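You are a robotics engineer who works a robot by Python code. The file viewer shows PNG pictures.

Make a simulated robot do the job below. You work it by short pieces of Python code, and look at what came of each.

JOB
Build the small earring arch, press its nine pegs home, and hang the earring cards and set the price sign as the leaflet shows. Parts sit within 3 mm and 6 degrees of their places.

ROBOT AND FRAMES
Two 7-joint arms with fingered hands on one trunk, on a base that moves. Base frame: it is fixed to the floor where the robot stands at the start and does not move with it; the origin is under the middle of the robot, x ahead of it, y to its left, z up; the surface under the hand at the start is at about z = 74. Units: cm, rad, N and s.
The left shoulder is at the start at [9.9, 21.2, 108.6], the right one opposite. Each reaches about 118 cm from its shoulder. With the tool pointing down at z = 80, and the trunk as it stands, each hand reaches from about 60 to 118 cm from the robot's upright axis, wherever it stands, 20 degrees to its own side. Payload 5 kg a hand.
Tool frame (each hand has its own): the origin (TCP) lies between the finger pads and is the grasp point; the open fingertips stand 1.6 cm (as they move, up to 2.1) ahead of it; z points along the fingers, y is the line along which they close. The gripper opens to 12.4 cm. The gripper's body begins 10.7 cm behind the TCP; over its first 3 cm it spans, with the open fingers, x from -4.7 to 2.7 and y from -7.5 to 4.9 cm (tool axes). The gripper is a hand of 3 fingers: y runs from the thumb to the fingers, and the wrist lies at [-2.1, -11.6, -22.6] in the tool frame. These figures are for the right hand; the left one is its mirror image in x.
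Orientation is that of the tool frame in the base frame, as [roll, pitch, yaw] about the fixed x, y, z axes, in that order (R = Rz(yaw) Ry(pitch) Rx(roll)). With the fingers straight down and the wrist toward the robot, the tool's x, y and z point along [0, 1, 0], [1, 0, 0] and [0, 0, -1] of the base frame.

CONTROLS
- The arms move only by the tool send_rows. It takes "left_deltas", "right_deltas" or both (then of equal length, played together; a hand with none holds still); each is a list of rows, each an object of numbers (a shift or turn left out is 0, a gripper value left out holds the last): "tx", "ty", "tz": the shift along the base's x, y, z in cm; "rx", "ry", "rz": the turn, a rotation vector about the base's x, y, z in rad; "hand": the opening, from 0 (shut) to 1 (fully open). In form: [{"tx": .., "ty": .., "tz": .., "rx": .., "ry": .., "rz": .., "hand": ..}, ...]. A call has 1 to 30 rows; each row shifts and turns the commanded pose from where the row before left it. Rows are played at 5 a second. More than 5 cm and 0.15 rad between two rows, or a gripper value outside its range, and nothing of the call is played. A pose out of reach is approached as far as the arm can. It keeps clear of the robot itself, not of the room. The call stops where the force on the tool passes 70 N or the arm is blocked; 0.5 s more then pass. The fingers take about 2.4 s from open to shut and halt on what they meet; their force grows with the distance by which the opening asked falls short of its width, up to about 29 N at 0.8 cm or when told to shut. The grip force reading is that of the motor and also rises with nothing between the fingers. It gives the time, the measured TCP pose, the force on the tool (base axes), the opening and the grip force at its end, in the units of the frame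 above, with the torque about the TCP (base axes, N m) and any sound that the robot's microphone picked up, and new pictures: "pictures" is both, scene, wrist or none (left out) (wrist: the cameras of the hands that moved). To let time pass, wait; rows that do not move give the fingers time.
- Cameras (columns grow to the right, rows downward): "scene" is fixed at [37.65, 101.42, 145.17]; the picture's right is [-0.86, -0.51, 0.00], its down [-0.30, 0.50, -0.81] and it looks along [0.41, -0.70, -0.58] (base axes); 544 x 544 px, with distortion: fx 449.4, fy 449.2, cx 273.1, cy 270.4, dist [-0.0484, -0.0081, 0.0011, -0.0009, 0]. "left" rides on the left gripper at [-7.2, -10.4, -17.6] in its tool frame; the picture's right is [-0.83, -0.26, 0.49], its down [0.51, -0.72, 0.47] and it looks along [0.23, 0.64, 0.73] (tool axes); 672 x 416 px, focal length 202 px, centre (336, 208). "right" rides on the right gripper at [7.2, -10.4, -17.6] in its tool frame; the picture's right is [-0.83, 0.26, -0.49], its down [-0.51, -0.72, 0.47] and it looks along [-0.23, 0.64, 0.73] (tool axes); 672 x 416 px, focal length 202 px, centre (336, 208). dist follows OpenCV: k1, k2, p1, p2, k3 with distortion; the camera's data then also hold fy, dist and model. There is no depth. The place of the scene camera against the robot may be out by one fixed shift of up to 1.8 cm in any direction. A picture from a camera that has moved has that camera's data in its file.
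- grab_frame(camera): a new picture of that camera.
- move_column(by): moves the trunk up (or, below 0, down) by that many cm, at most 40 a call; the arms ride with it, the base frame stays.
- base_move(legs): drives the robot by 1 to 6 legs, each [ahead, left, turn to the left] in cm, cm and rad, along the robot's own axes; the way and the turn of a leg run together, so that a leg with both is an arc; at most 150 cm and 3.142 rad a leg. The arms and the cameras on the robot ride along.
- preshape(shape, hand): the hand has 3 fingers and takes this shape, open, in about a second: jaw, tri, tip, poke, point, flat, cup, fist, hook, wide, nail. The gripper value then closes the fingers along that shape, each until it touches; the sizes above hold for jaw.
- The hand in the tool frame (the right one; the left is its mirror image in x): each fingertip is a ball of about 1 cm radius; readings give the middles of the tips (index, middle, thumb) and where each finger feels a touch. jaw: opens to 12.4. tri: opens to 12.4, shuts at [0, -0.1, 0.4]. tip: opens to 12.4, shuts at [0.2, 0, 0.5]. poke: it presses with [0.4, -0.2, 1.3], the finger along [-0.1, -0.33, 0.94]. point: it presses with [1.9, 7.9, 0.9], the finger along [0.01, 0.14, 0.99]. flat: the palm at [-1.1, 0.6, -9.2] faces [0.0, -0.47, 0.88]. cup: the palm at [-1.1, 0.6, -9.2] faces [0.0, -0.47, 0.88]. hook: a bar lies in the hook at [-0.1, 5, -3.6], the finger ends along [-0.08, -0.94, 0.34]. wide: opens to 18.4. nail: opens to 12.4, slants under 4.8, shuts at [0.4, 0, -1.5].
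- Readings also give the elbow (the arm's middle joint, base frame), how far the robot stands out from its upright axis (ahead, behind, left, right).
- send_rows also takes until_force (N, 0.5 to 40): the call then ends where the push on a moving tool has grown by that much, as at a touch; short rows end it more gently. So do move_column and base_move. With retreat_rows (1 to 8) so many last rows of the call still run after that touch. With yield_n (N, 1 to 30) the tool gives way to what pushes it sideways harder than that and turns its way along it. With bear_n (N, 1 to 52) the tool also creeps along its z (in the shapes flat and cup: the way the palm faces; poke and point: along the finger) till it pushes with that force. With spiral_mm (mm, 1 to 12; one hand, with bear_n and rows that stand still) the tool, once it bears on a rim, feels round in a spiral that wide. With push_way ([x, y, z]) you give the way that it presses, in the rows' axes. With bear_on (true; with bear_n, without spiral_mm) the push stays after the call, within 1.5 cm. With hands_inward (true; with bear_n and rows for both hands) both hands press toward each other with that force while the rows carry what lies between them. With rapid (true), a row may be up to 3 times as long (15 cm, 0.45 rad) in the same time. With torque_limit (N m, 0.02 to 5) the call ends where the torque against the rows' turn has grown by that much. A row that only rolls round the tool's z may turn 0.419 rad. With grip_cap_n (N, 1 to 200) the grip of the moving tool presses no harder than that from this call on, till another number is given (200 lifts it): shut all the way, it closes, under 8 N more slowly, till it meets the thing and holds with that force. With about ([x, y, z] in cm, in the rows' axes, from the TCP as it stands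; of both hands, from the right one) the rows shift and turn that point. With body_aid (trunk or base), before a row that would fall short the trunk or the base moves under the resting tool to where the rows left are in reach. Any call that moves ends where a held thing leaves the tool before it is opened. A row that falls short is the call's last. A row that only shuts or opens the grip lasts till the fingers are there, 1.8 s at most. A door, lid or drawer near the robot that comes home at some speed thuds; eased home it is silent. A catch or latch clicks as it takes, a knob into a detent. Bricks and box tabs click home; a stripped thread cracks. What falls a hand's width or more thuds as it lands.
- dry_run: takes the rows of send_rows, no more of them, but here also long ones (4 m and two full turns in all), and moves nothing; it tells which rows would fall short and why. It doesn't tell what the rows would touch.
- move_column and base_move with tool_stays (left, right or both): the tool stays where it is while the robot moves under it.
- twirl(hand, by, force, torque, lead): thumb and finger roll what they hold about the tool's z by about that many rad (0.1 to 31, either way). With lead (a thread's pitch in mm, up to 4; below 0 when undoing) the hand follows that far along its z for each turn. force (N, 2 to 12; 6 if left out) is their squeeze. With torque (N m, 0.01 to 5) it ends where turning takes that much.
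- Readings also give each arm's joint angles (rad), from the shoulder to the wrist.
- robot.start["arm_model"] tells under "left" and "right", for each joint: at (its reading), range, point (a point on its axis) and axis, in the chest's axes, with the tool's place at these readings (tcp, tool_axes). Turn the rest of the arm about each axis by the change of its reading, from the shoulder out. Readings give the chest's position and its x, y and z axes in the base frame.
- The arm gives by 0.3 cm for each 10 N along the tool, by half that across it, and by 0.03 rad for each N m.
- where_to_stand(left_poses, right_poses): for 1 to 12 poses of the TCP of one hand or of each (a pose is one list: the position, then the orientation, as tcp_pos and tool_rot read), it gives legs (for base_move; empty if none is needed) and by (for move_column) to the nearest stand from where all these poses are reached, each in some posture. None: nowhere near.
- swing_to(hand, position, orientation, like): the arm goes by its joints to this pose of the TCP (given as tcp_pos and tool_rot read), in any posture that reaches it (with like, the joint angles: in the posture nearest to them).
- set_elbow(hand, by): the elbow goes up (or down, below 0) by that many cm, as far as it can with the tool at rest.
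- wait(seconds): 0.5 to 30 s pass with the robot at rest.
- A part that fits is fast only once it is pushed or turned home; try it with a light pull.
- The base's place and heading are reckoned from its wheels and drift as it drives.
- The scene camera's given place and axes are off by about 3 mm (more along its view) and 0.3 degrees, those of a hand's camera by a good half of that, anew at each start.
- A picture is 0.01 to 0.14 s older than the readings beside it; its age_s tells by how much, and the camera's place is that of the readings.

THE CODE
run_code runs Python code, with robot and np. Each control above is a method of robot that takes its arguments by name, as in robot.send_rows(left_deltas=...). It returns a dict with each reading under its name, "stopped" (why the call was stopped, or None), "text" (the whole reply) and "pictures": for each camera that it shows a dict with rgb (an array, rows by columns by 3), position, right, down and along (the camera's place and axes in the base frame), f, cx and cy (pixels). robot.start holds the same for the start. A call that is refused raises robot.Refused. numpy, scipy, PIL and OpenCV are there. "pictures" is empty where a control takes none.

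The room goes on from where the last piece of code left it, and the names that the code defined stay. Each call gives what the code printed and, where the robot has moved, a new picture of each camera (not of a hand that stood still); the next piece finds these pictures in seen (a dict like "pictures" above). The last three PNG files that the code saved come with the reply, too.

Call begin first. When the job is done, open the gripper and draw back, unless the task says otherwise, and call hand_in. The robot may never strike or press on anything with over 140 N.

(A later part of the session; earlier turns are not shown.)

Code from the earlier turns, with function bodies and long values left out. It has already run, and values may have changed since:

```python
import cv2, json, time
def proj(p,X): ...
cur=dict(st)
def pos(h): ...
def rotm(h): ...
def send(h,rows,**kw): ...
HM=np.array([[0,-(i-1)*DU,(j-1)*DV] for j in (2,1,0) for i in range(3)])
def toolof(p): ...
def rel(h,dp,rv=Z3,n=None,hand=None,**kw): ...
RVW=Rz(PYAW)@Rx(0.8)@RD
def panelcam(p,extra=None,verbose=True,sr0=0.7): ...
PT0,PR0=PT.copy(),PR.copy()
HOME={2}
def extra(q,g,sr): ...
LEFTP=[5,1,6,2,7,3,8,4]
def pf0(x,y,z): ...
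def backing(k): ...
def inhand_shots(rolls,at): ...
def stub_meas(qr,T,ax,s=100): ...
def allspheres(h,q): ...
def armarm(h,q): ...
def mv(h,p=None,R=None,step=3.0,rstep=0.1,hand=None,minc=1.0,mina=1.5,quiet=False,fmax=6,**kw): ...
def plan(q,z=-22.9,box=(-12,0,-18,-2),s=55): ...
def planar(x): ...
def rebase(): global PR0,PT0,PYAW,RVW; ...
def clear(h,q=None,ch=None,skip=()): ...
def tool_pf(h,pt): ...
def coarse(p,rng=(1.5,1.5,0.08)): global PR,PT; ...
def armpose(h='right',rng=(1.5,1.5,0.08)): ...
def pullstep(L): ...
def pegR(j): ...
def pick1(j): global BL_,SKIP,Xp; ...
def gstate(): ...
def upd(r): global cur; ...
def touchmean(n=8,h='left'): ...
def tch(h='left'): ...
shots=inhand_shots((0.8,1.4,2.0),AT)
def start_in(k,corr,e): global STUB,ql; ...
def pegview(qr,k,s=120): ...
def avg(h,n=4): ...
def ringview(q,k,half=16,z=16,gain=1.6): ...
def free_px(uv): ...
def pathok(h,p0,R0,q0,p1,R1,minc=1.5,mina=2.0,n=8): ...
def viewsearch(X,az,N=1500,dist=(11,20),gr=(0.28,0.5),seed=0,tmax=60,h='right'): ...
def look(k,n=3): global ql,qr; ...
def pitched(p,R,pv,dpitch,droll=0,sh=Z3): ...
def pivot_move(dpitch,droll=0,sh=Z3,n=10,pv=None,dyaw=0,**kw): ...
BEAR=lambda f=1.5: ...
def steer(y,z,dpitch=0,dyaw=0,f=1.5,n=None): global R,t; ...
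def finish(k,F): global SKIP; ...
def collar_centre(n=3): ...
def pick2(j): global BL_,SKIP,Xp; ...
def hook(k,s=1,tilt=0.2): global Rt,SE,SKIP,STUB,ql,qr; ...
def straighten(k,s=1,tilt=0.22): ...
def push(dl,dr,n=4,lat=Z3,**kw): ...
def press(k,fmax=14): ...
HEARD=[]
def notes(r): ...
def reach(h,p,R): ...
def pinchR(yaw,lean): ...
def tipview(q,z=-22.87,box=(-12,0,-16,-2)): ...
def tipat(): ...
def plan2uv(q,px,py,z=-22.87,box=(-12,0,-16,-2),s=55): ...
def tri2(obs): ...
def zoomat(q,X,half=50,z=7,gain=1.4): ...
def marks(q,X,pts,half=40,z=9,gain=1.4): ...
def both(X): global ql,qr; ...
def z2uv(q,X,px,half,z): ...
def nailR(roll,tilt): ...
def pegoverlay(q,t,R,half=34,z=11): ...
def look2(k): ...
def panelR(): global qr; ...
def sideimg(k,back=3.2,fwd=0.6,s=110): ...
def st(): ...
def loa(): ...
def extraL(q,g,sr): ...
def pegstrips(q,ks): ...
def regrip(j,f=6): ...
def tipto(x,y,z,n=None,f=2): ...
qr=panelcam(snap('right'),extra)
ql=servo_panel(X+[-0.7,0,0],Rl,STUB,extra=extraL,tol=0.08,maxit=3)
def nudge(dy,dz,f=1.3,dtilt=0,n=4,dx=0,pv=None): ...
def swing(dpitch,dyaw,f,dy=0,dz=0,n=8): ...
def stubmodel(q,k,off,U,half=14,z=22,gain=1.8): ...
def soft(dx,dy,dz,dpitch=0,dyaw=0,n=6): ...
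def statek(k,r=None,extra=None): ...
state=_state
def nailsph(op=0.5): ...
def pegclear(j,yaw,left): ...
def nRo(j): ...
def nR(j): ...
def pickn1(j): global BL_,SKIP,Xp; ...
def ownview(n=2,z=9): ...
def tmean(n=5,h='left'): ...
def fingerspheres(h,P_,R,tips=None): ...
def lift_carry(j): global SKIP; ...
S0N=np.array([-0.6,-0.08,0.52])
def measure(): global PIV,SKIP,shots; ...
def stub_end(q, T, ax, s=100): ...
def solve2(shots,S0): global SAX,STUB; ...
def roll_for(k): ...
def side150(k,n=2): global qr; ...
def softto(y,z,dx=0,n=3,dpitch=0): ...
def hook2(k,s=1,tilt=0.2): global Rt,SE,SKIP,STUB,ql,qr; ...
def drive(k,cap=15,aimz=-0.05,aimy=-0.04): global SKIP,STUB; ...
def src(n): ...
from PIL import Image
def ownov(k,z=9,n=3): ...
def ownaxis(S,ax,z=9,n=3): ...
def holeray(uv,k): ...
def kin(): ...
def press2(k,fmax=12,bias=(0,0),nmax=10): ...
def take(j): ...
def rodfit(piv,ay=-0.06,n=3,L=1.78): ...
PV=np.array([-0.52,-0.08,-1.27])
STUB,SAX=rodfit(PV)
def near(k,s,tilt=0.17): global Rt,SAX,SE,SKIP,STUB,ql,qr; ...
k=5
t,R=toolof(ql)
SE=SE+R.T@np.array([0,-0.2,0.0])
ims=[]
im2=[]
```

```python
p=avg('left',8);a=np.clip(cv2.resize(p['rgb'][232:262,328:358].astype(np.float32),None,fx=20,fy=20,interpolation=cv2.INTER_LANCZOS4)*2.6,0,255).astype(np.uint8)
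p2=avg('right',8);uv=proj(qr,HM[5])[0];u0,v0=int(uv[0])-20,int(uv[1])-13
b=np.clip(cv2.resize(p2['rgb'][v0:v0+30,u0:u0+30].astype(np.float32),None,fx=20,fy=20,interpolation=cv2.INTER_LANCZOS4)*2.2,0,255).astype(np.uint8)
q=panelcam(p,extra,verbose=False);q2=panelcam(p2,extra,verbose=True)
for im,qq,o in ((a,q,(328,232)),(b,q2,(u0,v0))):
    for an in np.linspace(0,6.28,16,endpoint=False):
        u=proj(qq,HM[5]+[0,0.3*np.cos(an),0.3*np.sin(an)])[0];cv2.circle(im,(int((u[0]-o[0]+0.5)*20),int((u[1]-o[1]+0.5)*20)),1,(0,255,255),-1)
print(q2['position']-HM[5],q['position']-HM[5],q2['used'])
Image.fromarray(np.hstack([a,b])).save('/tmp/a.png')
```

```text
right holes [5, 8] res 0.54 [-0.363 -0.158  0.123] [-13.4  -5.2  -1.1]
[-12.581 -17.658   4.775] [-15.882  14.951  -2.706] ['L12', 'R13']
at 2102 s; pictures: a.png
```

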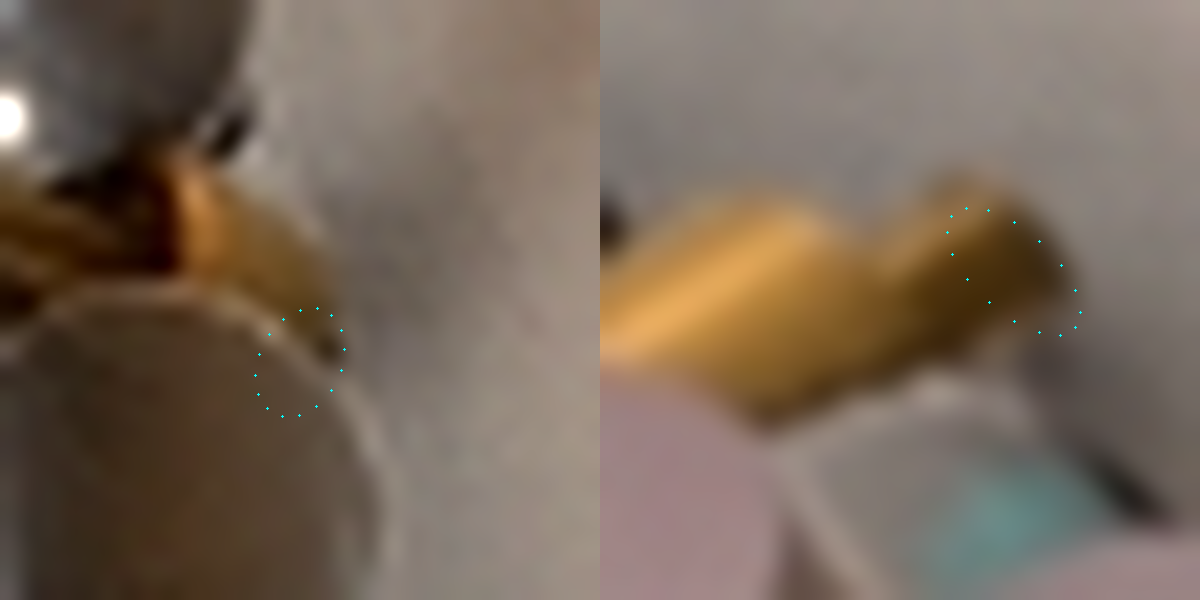

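```python
def pinchmid():
    q=panelcam(avg('left',2),extra,verbose=False);t,R=toolof(q);Fi=[t+R@np.array(f)-HM[k] for f in cur['left_fingertips']];m=(Fi[0]+Fi[2])/2
    print('mid',m.round(2),'PV',(t+R@PV-HM[k]).round(2),'kinPV',((pos('left')+rotm('left')@PV-PT0)@PR0-HM[k]).round(2),'F',(np.array(cur['left_wrist_force'])@PR0).round(1));return m
pinchmid();ims=[]
for dy,dz in ((0,-0.08),(0.08,0),(0,0.1)):
    r=pivot_move(0,0,np.array([0,dy,dz]),n=4,pv=SE,**BEAR(3.2));r=upd(robot.wait(seconds=0.5));pinchmid();print((np.array(r['left_mean force'])@PR0).round(1));ims.append(side150(k,3))
Image.fromarray(np.hstack(ims)).save('/tmp/a.png');Image.fromarray(ownov(k,z=6)).save('/tmp/b.png')
```

```text
mid [-1.99  0.33 -0.03] PV [-1.73  0.21 -0.16] kinPV [-0.96  0.29 -0.02] F [-3.2 -0.1  1. ]
mid [-1.94  0.31 -0.11] PV [-1.67  0.19 -0.25] kinPV [-0.99  0.37 -0.11] F [-2.6  1.1  0.3]
[-2.9  0.7  0.8]
mid [-1.91  0.31 -0.11] PV [-1.65  0.19 -0.25] kinPV [-0.97  0.38 -0.12] F [-3.6  1.5 -0.5]
[-3.5  0.3  0.9]
mid [-1.91  0.31 -0.11] PV [-1.65  0.19 -0.25] kinPV [-0.97  0.38 -0.12] F [-2.2  0.5  0.6]
[-3.1  0.6  0.2]
at 2108 s; pictures: scene, a.png, b.png
```

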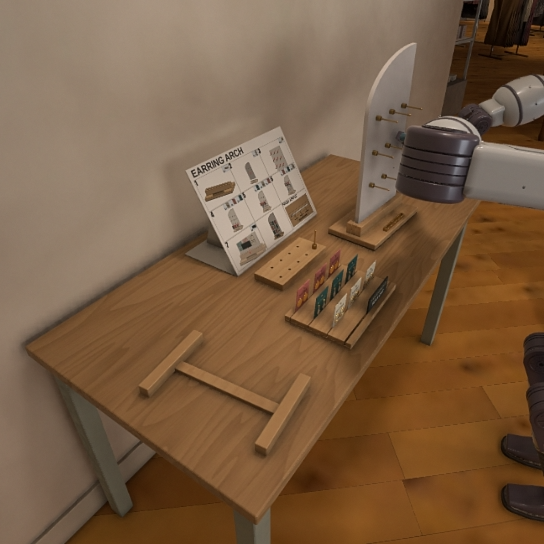

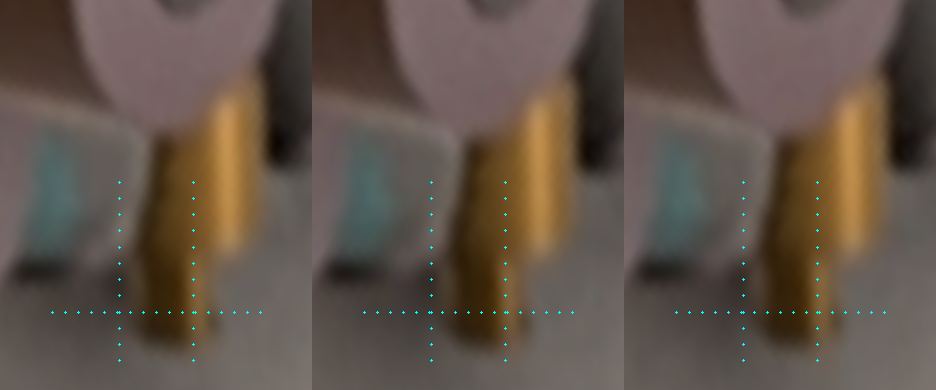

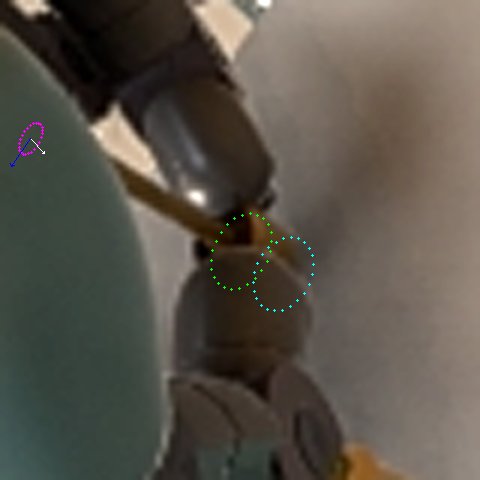

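```python
ims=[];im2=[]
for dyw in (0.05,0.05):
    r=pivot_move(0,0,np.array([0,-0.02,0.04]),n=7,pv=SE,dyaw=dyw,**BEAR(2.8));r=upd(robot.wait(seconds=0.5));pinchmid();print((np.array(r['left_mean force'])@PR0).round(1),tch());ims.append(side150(k,3));im2.append(ownov(k,z=6))
Image.fromarray(np.hstack(ims)).save('/tmp/a.png');Image.fromarray(np.hstack(im2)).save('/tmp/b.png');print(armarm('left',cur['left_joint angles']))
```

```text
mid [-1.92  0.24 -0.03] PV [-1.65  0.14 -0.16] kinPV [-0.92  0.28 -0.13] F [-3.4 -1.6  0.2]
[-3.3 -0.9 -0.7] [[-0.25, 0.48, -1.07], None, [-0.28, -0.8, -1.38]]
mid [-1.93  0.15  0.04] PV [-1.65  0.03 -0.07] kinPV [-0.82  0.26  0.05] F [-2.4 -0.1 -1.3]
[-2.5 -0.4 -1.4] [[-0.33, 0.5, -1.14], None, [-0.3, -0.99, -1.42]]
7.717120652266024
at 2113 s; pictures: scene, left, a.png, b.png
```

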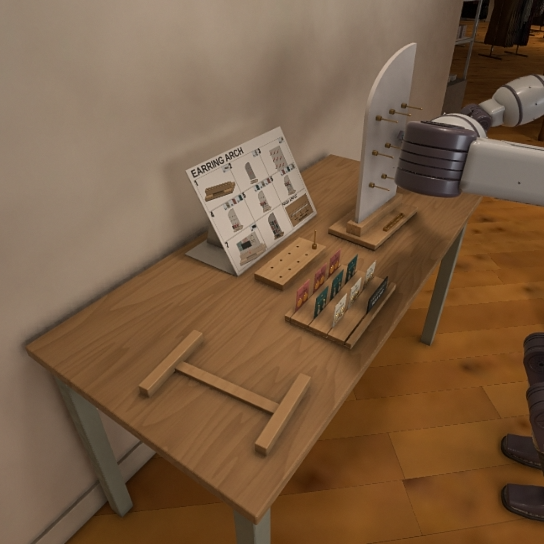

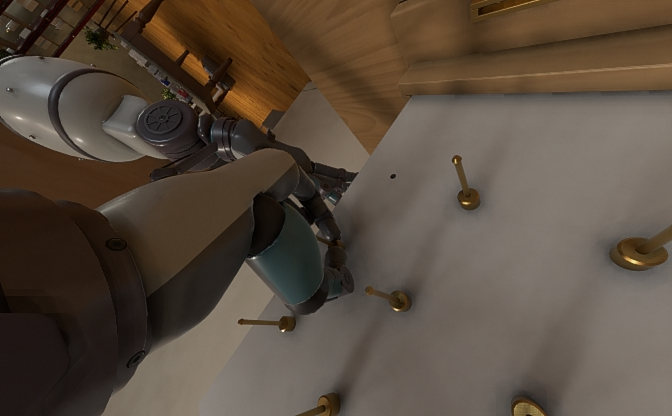

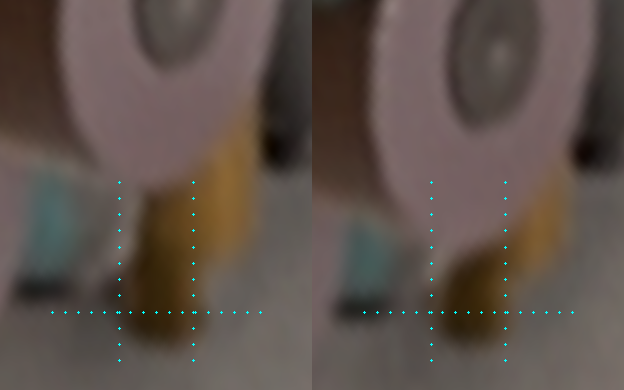

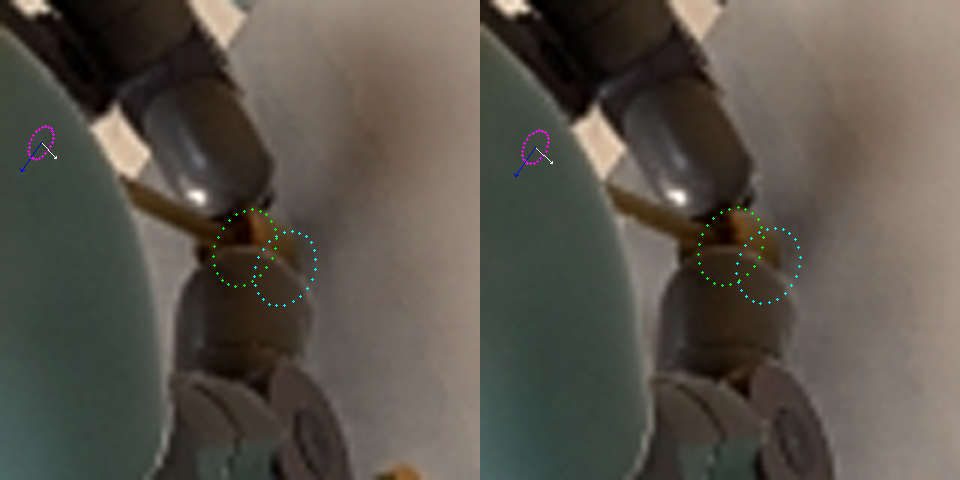

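```python
r=pivot_move(0,0,np.array([0,-0.02,-0.03]),n=6,pv=SE,dyaw=0.03,**BEAR(3));r=upd(robot.wait(seconds=0.5));pinchmid()
STUB=SE.copy()
SKIP=set();mv('right',pf0(3,-22,max(HM[k][2]-10,-15)),RVW,quiet=True)
SKIP={'panel'}
backing(k);pinchmid()
HEARD.clear();r=send('left',[dict(hand=0.0),{}],grip_cap_n=14);notes(r)
sn,F=press2(k,11.5);print(sn,F,cur['t']);Image.fromarray(ownov(k,z=7)).save('/tmp/b.png')
```

```text
mid [-1.86  0.09  0.04] PV [-1.57 -0.03 -0.07] kinPV [-0.77  0.12  0.04] F [-4.  -0.2 -1. ]
right at [ 66.29 -43.07 103.71] clr ('peg2', 5.9, 36) aa 2.3 el [38.68, -71.26, 100.35] mj 0.16
STOP stopped in row 17 (right hand): the force on the tool changed by as much as was asked; the commanded pose now lies on the row's line, as far along as the tool got
touch R [None, [-1.56, 12.89, -1.61], None]
depth [ 0.42 -0.04 -0.02] FL [-1.2 -0.8 -0.3] FR [0.8 0.4 0.2] lean [20. -2.] sh [ 0.64 -0.02] op 0.81 touch [[-0.39, 0.54, -1.08], None, [-0.34, -0.91, -1.47]]
mid [-1.86  0.07  0.03] PV [-1.51 -0.06 -0.1 ] kinPV [-0.82  0.04 -0.03] F [-1.2 -0.8 -0.3]
F [-3.2  0.1 -0.4] FR [ 3.1 -0.9 -0.4] mid [-1.84 -0.01 -0.05] op 0.69 [[-0.45, 0.43, -1.06], None, [-0.34, -0.74, -1.49]]
F [-5.9 -1.4 -0.2] FR [ 4.9 -0.3 -1.4] mid [-1.75 -0.02 -0.08] op 0.76 [[-0.31, 0.55, -1.1], None, [-0.26, -0.79, -1.51]]
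F [-7.8  0.8  0.6] FR [ 6.5 -0.6 -0.8] mid [-1.63 -0.09 -0.03] op 0.78 [[-0.34, 0.46, -1.2], None, [-0.32, -0.78, -1.45]]
F [-9.1  0.4  0.7] FR [ 9.  -0.4 -0.8] mid [-1.6  -0.1  -0.01] op 0.81 [[-0.38, 0.55, -1.14], None, [-0.32, -0.91, -1.51]]
  ! heard: snap
F [-7.5 -0.9 -1.2] FR [ 7.8  0.5 -1.2] mid [-1.22 -0.07  0.03] op 0.9 [[-0.44, 0.49, -1.15], None, [-0.42, -0.88, -1.66]]
True -7.548469134409086 2138.8
at 2139 s; pictures: scene, right, left, b.png
```

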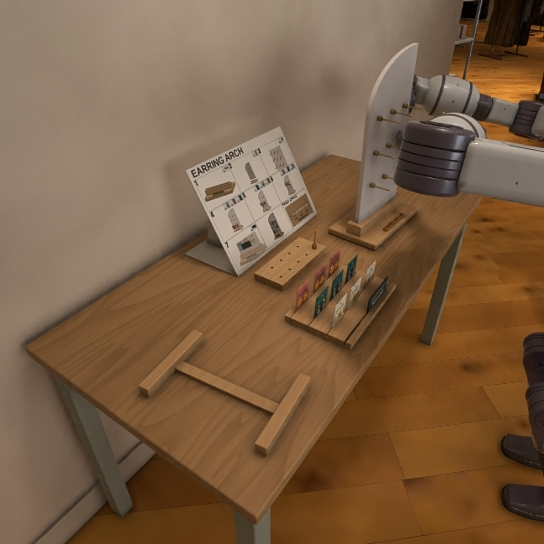

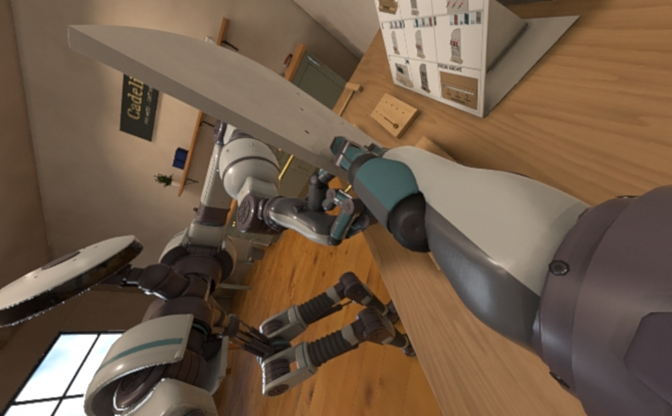

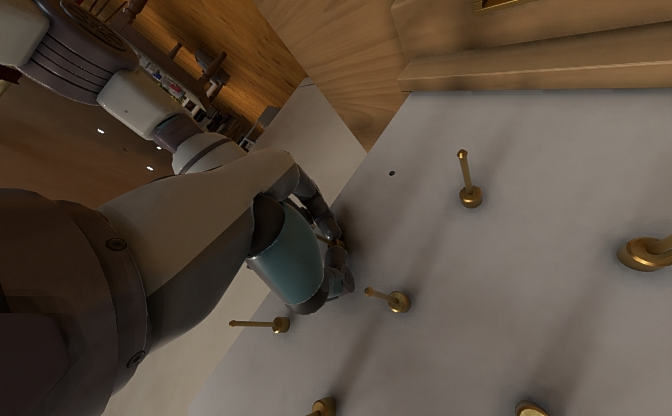

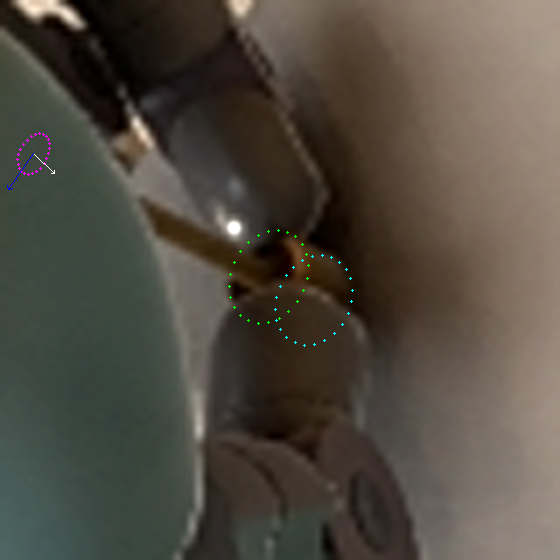

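```python
im=finish(5,F);Image.fromarray(im[:,720:]).save('/tmp/a.png');print(HOME,LEFTP,cur['t'],cur['left_elbow'])
q=pickn1(4);print(cur['t'],cur['left_elbow'])
Image.fromarray(ownview(z=6)).save('/tmp/b.png')
```

```text
depth [ 1.   -0.09  0.02] FL [-1.4 -0.7 -1. ] FR [ 2.3  0.4 -0.4] lean [ 6. -2.] sh [0.33 0.05] op 0.81 touch [[-0.41, 0.54, -1.11], None, [-0.42, -0.74, -1.57]]
depth [ 0.95 -0.07  0.04] FL [ 0.6 -0.8 -0.9] FR [-1.4 -0.2 -1.5] lean [ 6. -1.] sh [0.34 0.05] op 0.75 touch [[-0.43, 0.45, -1.14], None, [-0.39, -0.82, -1.35]]
right holes [8] res 0.4 [0.024 0.031 0.038] [-1.4  1.9 -0.3]
arch off home [-0.35  -0.518] yaw 0.015 [3, 4, 5, 7, 'L11', 'R12']
{0, 1, 2, 3, 4, 5, 6, 7} [4] 2156.0 [51.1, 23.55, 116.07]
left at [81.45  1.02 82.93] clr ('cards', 3.5, 35) aa 37.4 el [41.4, 38.07, 102.11] mj 0.77
block [-0.194  0.777 -0.01 ] n 2 med 0.0
servo err [-0.01   0.118 -0.028] [ 2.509 -0.75   2.141] 2
servo err [ 0.015  0.013 -0.016] [ 1.119 -2.55   0.119] 3
STOP stopped in row 10 (left hand): the force on the tool changed by as much as was asked; the commanded pose now lies on the row's line, as far along as the tool got
peg base in tool [-0.45  -0.015 -0.319] [-0.3, 0.2, 3.3] [[-0.98, 1.6, -0.49], None, None] [[-0.48, 2.2, -1.52], [1.28, -0.38, -5.74], [-0.12, -2.29, -1.62]]
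2180.9 [41.06, 37.6, 98.66]
at 2181 s; pictures: scene, right, left, a.png, b.png
```

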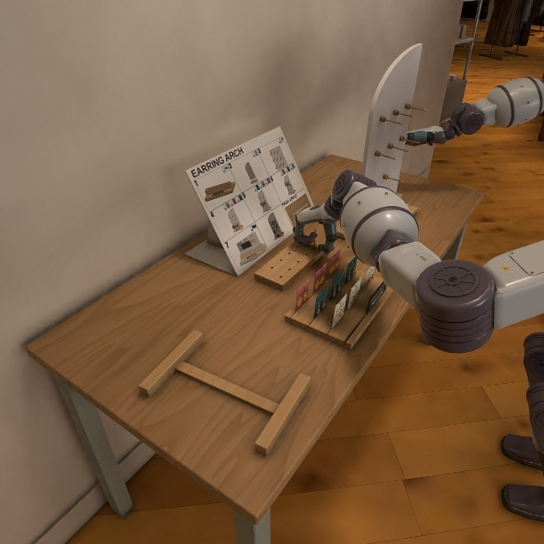

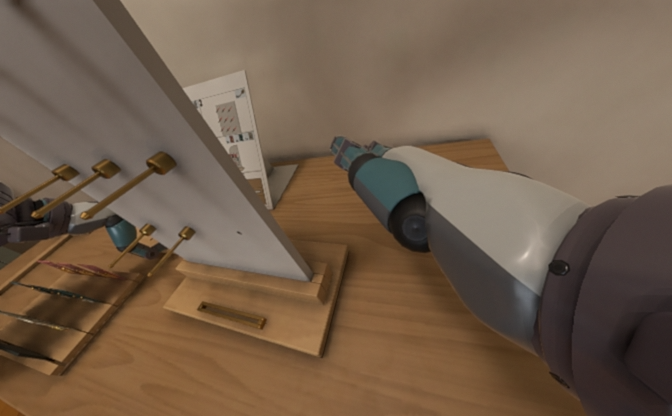

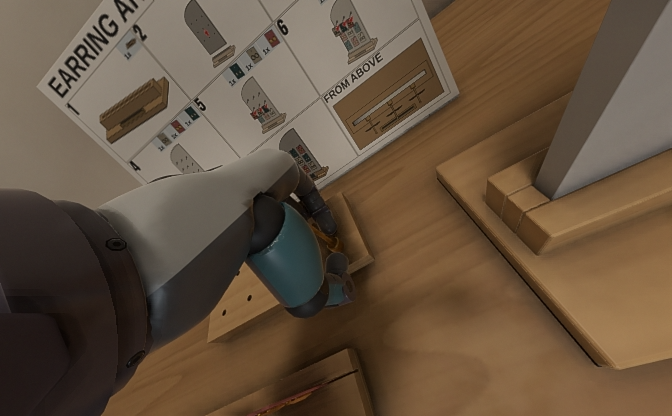

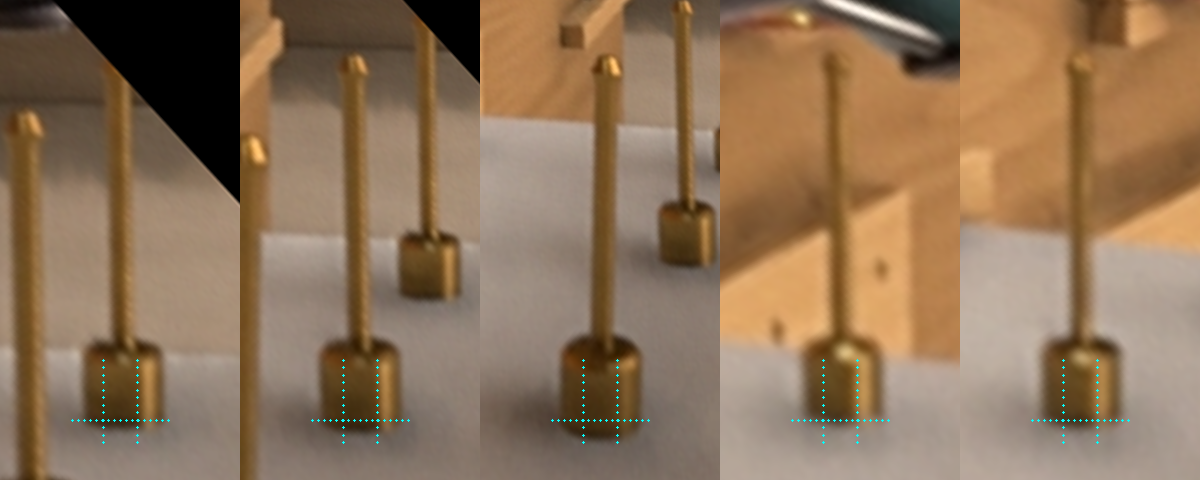

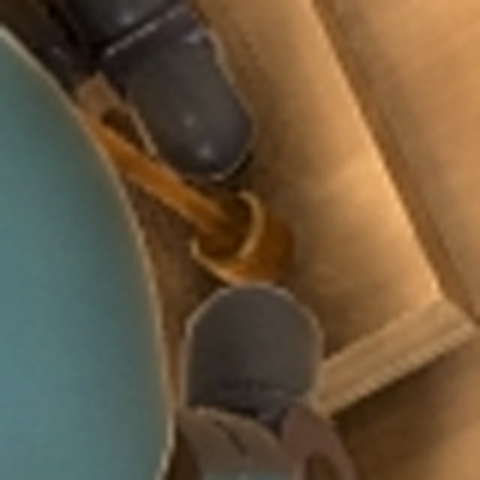

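```python
r=send('left',[{},{},{}],bear_n=4)
r=send('left',[dict(hand=0),{},{},{},{}],grip_cap_n=5,bear_n=4);notes(r)
r=rel('left',[0,0,0.8],n=4);tmean(2)
assert tch() is not None and tch()[0] is not None and tch()[2] is not None
r=send('left',[dict(hand=0),{},{}],grip_cap_n=8);r=rel('left',[0,0,0.7],n=4);tmean(2)
assert 0.6<cur['left_opening']<1.1
lift_carry(4);tmean(2)
try: measure()
except Exception as e: print('measure',e)
im=solve2(shots,S0N);tmean(3)
Image.fromarray(im).save('/tmp/a.png');Image.fromarray(ownaxis(STUB,SAX)).save('/tmp/b.png');print(cur['left_elbow'],cur['t'])
```

```text
2186 [[-0.4, 0.58, -1.48], [-0.55, -0.84, -1.62]] 2 0.92 4.8 [-0.67, 1.26, -1.53] [-0.26, -1.72, -1.69]
2189 [[-0.43, 0.58, -1.52], [-0.5, -0.82, -1.58]] 2 0.81 7.5 [-0.64, 1.3, -1.54] [-0.25, -1.57, -1.72]
left [81.58  0.99 83.94] F [-0.8, -0.2, -0.6] M [0.0, 0.0, 0.0] op 0.81 g 7.8 touch [[-0.38, 0.57, -1.42], None, [-0.52, -0.88, -1.63]] tips [[-0.64, 1.3, -1.54], [1.22, -0.25, -7.11], [-0.25, -1.57, -1.72]]
left at [ 66.01  -2.43 109.59] clr ('peg0', 10.8, 24) aa 39.8 el [23.38, 50.16, 98.66] mj 0.13
[[-0.36, 0.47, -1.37], None, [-0.33, -0.82, -1.6]]
2201 [[-0.37, 0.51, -1.38], [-0.4, -0.82, -1.6]] 2 0.76 7.9 [-0.65, 1.14, -1.5] [-0.31, -1.75, -1.66]
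[1, 2, 5, 'L18', 'R20'] [[-0.41, 0.41, -1.43], None, [-0.55, -0.78, -1.6]]
[1, 2, 5, 'L19', 'R20'] [[-0.53, 0.48, -1.51], None, [-0.53, -0.83, -1.63]]
[1, 2, 5, 'L17', 'R20'] [[-0.52, 0.58, -1.49], None, [-0.5, -0.75, -1.62]]
shifts [[-0.0, -0.0], [0.1, -0.09], [-0.01, 0.06]] STUB [-0.865 -0.176  0.288] res [-0.356 -0.01   0.61   0.102 -0.351 -0.092] ax [ 0.036 -0.004  0.999] slopes [0.025 0.131 0.007] w [0.58 0.81 0.57]
2213.6
STUB [-0.425 -0.19   0.388] ax [ 0.121 -0.059  0.991] res [-0.014  0.021  0.026  0.002 -0.012 -0.023] w [0.55 0.55 0.57]
2215 [[-0.47, 0.52, -1.53], [-0.54, -0.81, -1.59]] 3 0.78 8.0 [-0.65, 1.14, -1.5] [-0.31, -1.75, -1.66]
[43.38, 29.41, 133.64] 2215.1
at 2215 s; pictures: scene, right, left, a.png, b.png
```

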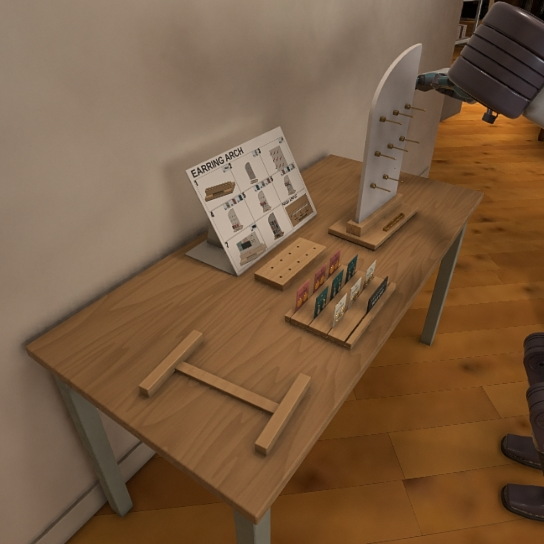

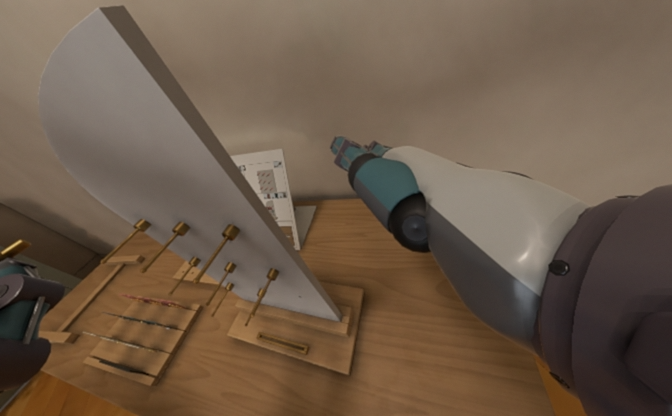

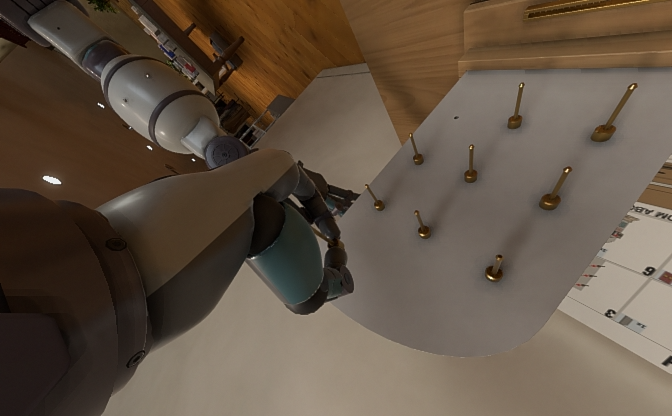

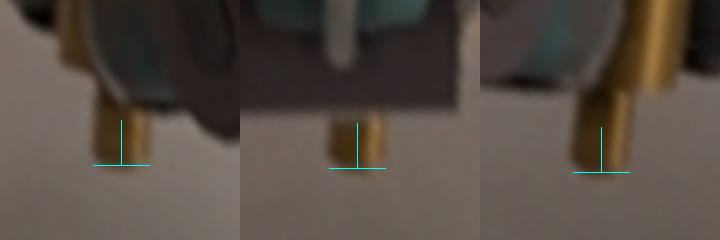

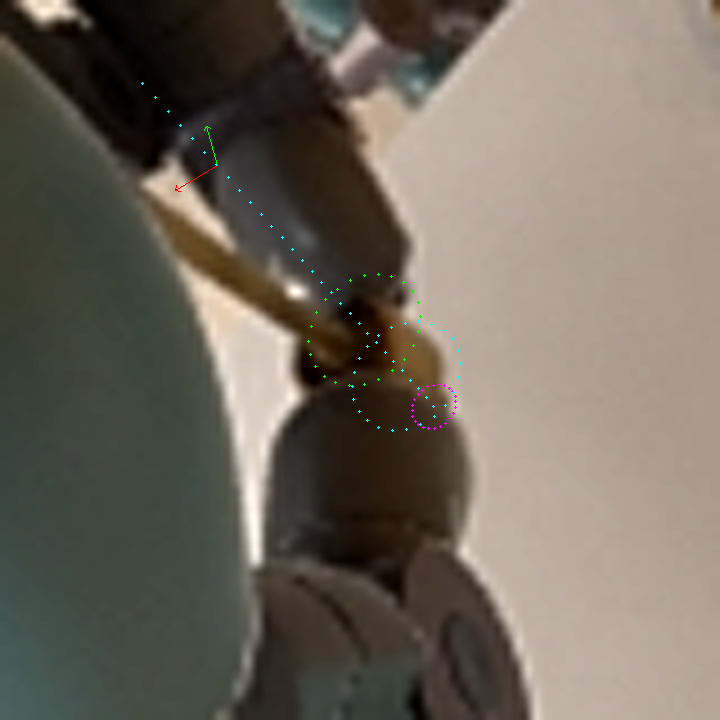

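```python
rodfit.__defaults__=(-0.02,3,1.78)
PV=np.array([-0.44,-0.15,-1.39]);STUB,SAX=rodfit(PV);print(STUB,SAX)
k=8;s=-1;HEARD.clear()
a,b=near(k,s);Image.fromarray(a).save('/tmp/a.png');Image.fromarray(np.hstack([ownaxis(STUB,SAX,z=7),ownov(k,z=7)])).save('/tmp/b.png');print(cur['t'])
```

```text
rod ax -0.07 score 0.75
[-0.564 -0.186  0.385] [-0.07  -0.02   0.997]
rod ax -0.03 score 0.76
left at [ 68.75 -33.    90.72] clr ('peg7', 2.4, 39) aa 8.2 el [51.56, 22.3, 114.68] mj 0.44
servo err [-0.01   0.032 -0.018] [ 2.4 -2.8 -1.2] 2 sd [0.056 0.03  0.017]
[5, 7, 'R12']
rod ax -0.07 score 0.69
stub meas [0.07  0.074 0.506] e [0.189 0.326 0.926] T [-0.602  0.    -0.244] ax [ 0.978  0.019 -0.207] [5, 'L7', 'R11'] [[-0.38, 0.45, -1.34], None, [-0.37, -0.83, -1.65]]
2225.8
at 2226 s; pictures: scene, right, left, a.png, b.png
```

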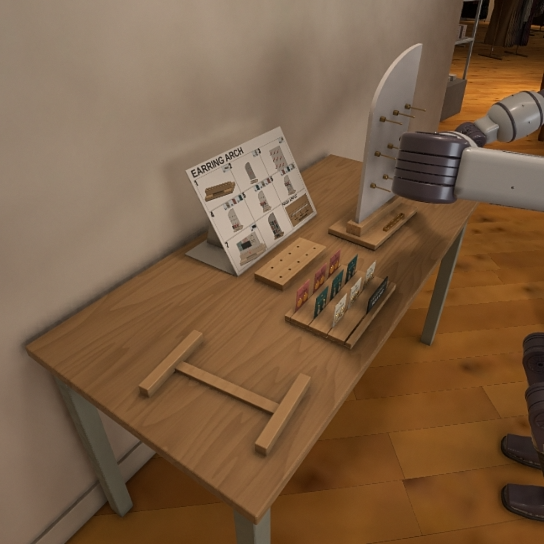

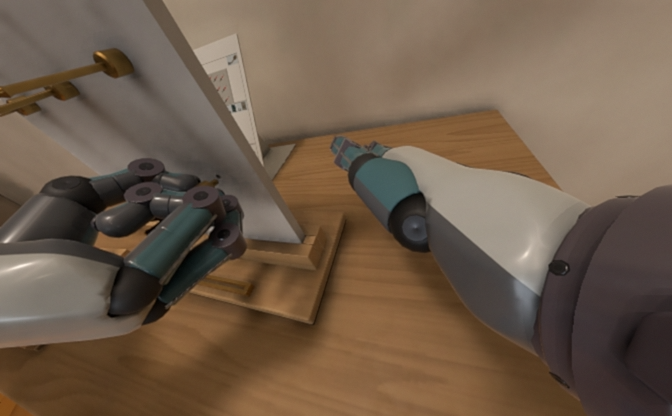

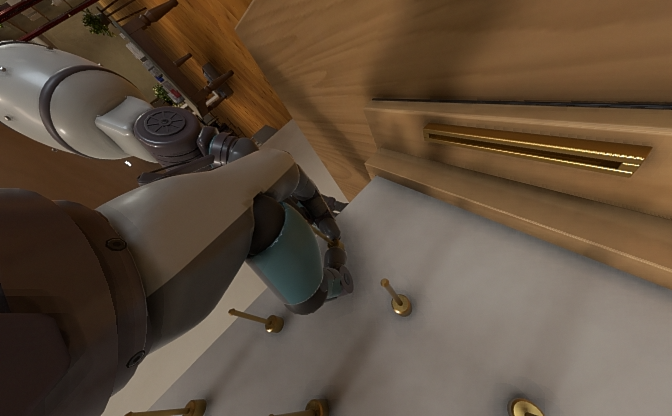

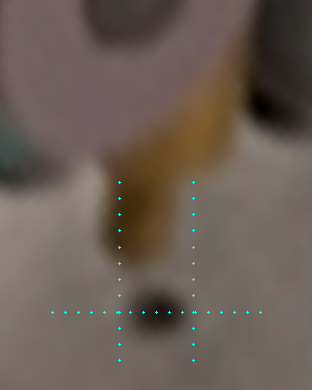

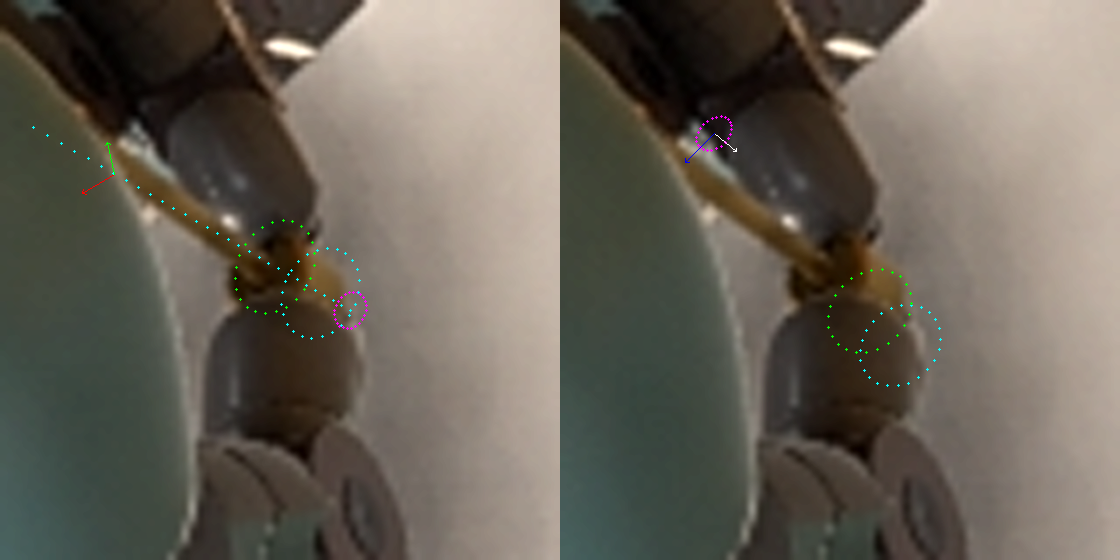

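```python
t,R=toolof(ql);SE=STUB+R.T@(np.array([0.189,0.326,0.926])*0.07)+SAX*0.03;STUB=SE.copy();print(SE)
ims=[];im2=[]
o=softto(0,-0.13,dx=0.65,n=6);ims.append(side150(k));im2.append(ownov(k,z=5));pinchmid()
r=pivot_move(0,0,np.array([0.08,0,0.12]),n=4,pv=SE);o=state(k,r,extra);ims.append(side150(k));im2.append(ownov(k,z=5));pinchmid()
Image.fromarray(np.hstack(ims)).save('/tmp/a.png');Image.fromarray(np.hstack(im2)).save('/tmp/b.png');print(extra.used)
```

```text
[-0.518 -0.237  0.418]
depth [-0.14  0.06 -0.11] FL [0.1 0.  0.3] FR [-0.2  0.8  0. ] lean [-8. -0.] sh [-0.01  0.1 ] op 0.75 touch [[-0.33, 0.46, -1.32], None, [-0.44, -0.8, -1.61]]
mid [-2.11  0.13  0.29] PV [-1.92  0.    0.19] kinPV [-1.78  0.23  0.38] F [0.1 0.  0.3]
depth [-0.15  0.09 -0.03] FL [-0.9 -1.9 -0.9] FR [-0.1  1.1  0.1] lean [-5. -1.] sh [0.16 0.12] op 0.75 touch [[-0.39, 0.38, -1.18], None, [-0.43, -0.78, -1.5]]
mid [-2.05  0.13  0.3 ] PV [-1.94  0.03  0.26] kinPV [-1.54  0.27  0.2 ] F [-0.9 -1.9 -0.9]
[5, 7, 'R12']
at 2230 s; pictures: scene, left, a.png, b.png
```

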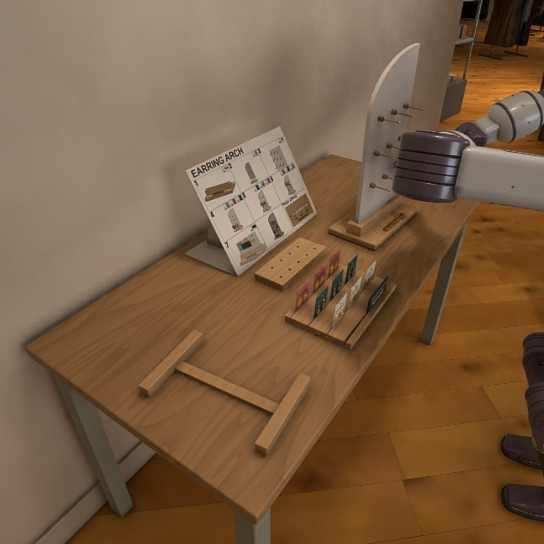

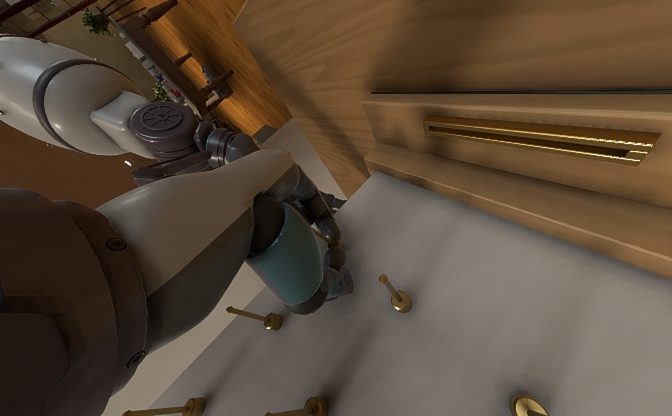

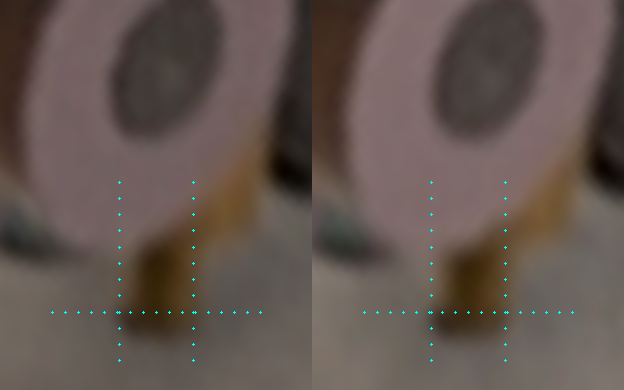

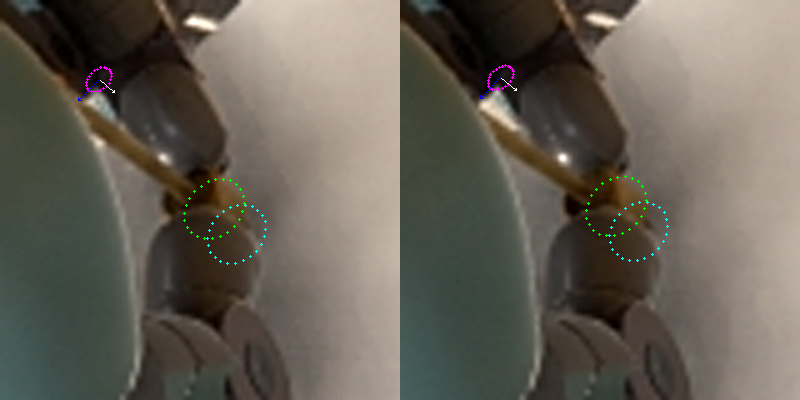

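```python
ims=[];im2=[]
for dp,dyw,dz,f in ((0.06,0.02,-0.03,1.6),(0.06,0.02,0,2.3)):
    r=pivot_move(dp,0,np.array([0,-0.02,dz]),n=8,pv=SE,dyaw=dyw,**BEAR(f));r=upd(robot.wait(seconds=0.5));pinchmid();print((np.array(r['left_mean force'])@PR0).round(1),tch());ims.append(side150(k,3));im2.append(ownov(k,z=6))
Image.fromarray(np.hstack(ims)).save('/tmp/a.png');Image.fromarray(np.hstack(im2)).save('/tmp/b.png');print(armarm('left',cur['left_joint angles']),clear('left'))
```

```text
mid [-2.04  0.04  0.27] PV [-1.84 -0.04  0.18] kinPV [-1.41  0.13  0.27] F [-0.8 -1.8 -1.1]
[-0.7 -1.4 -1.3] [[-0.36, 0.48, -1.2], None, [-0.42, -0.83, -1.58]]
mid [-1.94 -0.01  0.11] PV [-1.73 -0.09  0.03] kinPV [-1.34  0.18  0.27] F [-2.5 -1.1 -0.7]
[-1.7 -1.2 -0.8] [[-0.41, 0.44, -1.15], None, [-0.34, -0.87, -1.54]]
7.001210676849995 ('peg7', 1.9, 40)
at 2235 s; pictures: scene, left, a.png, b.png
```

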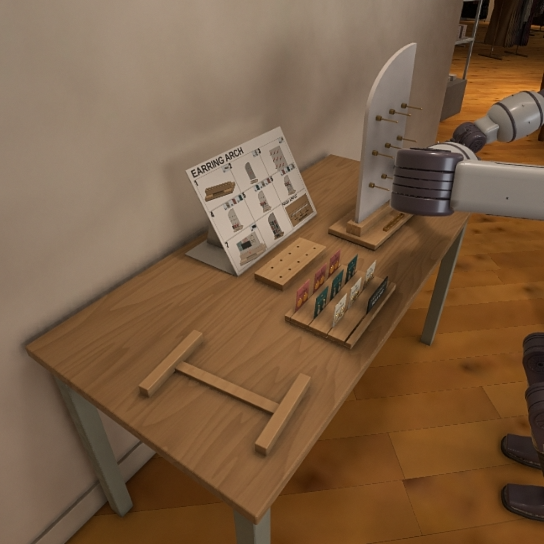

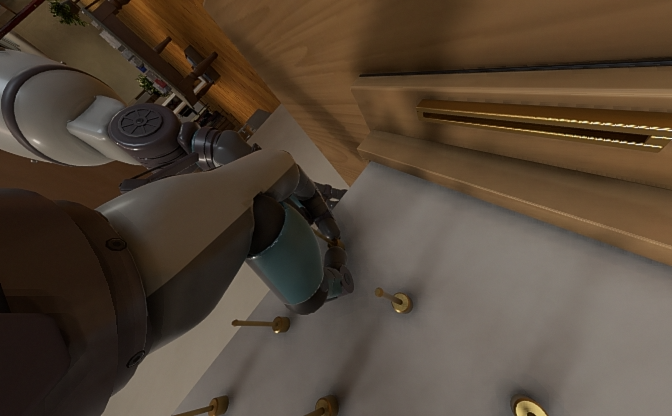

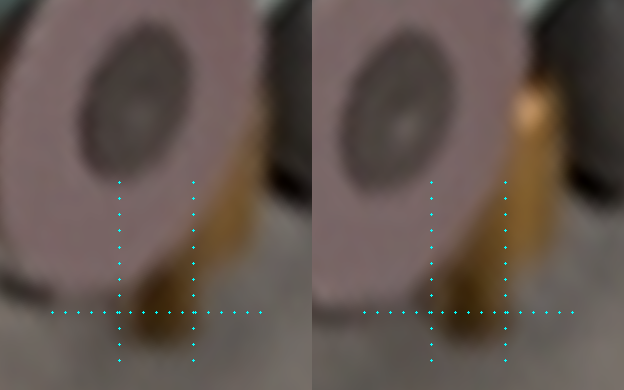

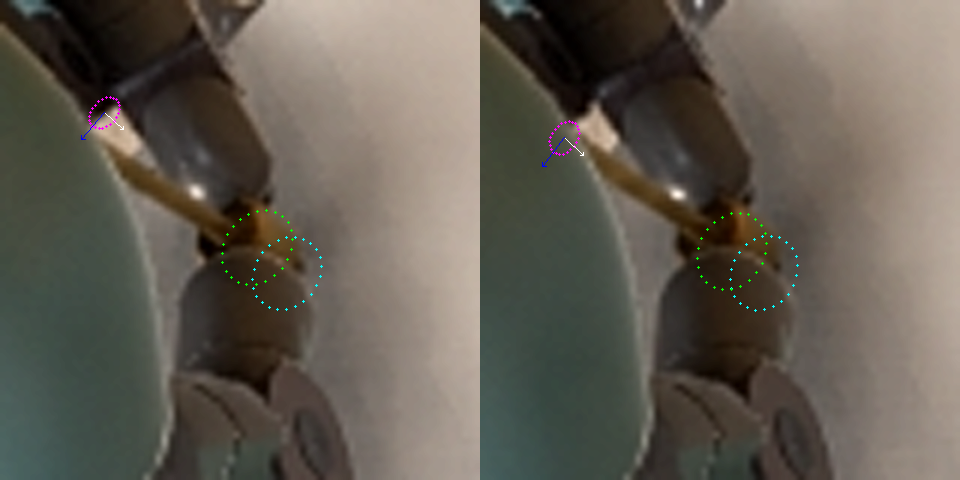

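```python
r=pivot_move(0.01,0,np.array([0,-0.03,-0.02]),n=6,pv=SE,**BEAR(3));r=upd(robot.wait(seconds=0.5));pinchmid();a=side150(k,3)
STUB=SE.copy()
SKIP=set();mv('right',pf0(3,-22,max(HM[k][2]-10,-15)),RVW,quiet=True)
SKIP={'panel'}
backing(k);pinchmid()
HEARD.clear();r=send('left',[dict(hand=0.0),{}],grip_cap_n=14);notes(r)
sn,F=press2(k,11.5);print(sn,F,cur['t']);Image.fromarray(ownov(k,z=7)).save('/tmp/b.png');Image.fromarray(a).save('/tmp/a.png')
```

```text
mid [-1.84 -0.03  0.07] PV [-1.64 -0.11 -0.  ] kinPV [-1.12  0.12  0.06] F [-1.8 -1.6  0.2]
right at [ 66.13 -42.98  94.71] clr ('peg5', 5.3, 36) aa 2.4 el [38.03, -70.88, 97.74] mj 0.18
STOP stopped in row 18 (right hand): the force on the tool changed by as much as was asked; the commanded pose now lies on the row's line, as far along as the tool got
touch R [None, [-1.5, 12.91, -1.62], None]
depth [ 0.19  0.02 -0.03] FL [-1.  -0.9 -0.4] FR [ 0.7  1.1 -1.3] lean [12. -2.] sh [0.51 0.21] op 0.75 touch [[-0.55, 0.52, -1.26], None, [-0.41, -0.79, -1.68]]
mid [-1.81 -0.03  0.07] PV [-1.61 -0.11 -0.  ] kinPV [-1.15  0.11  0.04] F [-1.  -0.9 -0.4]
F [-2.8 -0.2  0.4] FR [ 2.3  0.1 -0.2] mid [-1.77 -0.1   0.03] op 0.72 [[-0.59, 0.6, -1.29], None, [-0.35, -0.82, -1.57]]
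F [-5.5 -1.  -0.2] FR [ 4.6 -0.2 -0.1] mid [-1.71 -0.16  0.01] op 0.75 [[-0.55, 0.65, -1.28], None, [-0.44, -0.74, -1.55]]
F [-7.5  1.8  0.6] FR [ 6.2  0.2 -0.9] mid [-1.64 -0.18 -0.  ] op 0.79 [[-0.5, 0.49, -1.28], None, [-0.44, -0.83, -1.41]]
F [-8.9 -0.5 -0.8] FR [ 8.5  0.7 -1.1] mid [-1.57 -0.18  0.01] op 0.82 [[-0.5, 0.45, -1.35], None, [-0.37, -0.79, -1.66]]
F [-9.9  1.2 -0.3] FR [ 8.6 -0.3 -0.4] mid [-1.49 -0.18  0.  ] op 0.88 [[-0.53, 0.46, -1.29], None, [-0.36, -0.76, -1.59]]
F [-11.5  -0.3   0.9] FR [11.6 -0.1 -1.5] mid [-1.46 -0.18 -0.02] op 0.88 [[-0.44, 0.52, -1.27], None, [-0.41, -0.84, -1.64]]
False -11.545827980935877 2261.9
at 2262 s; pictures: scene, right, left, b.png, a.png
```

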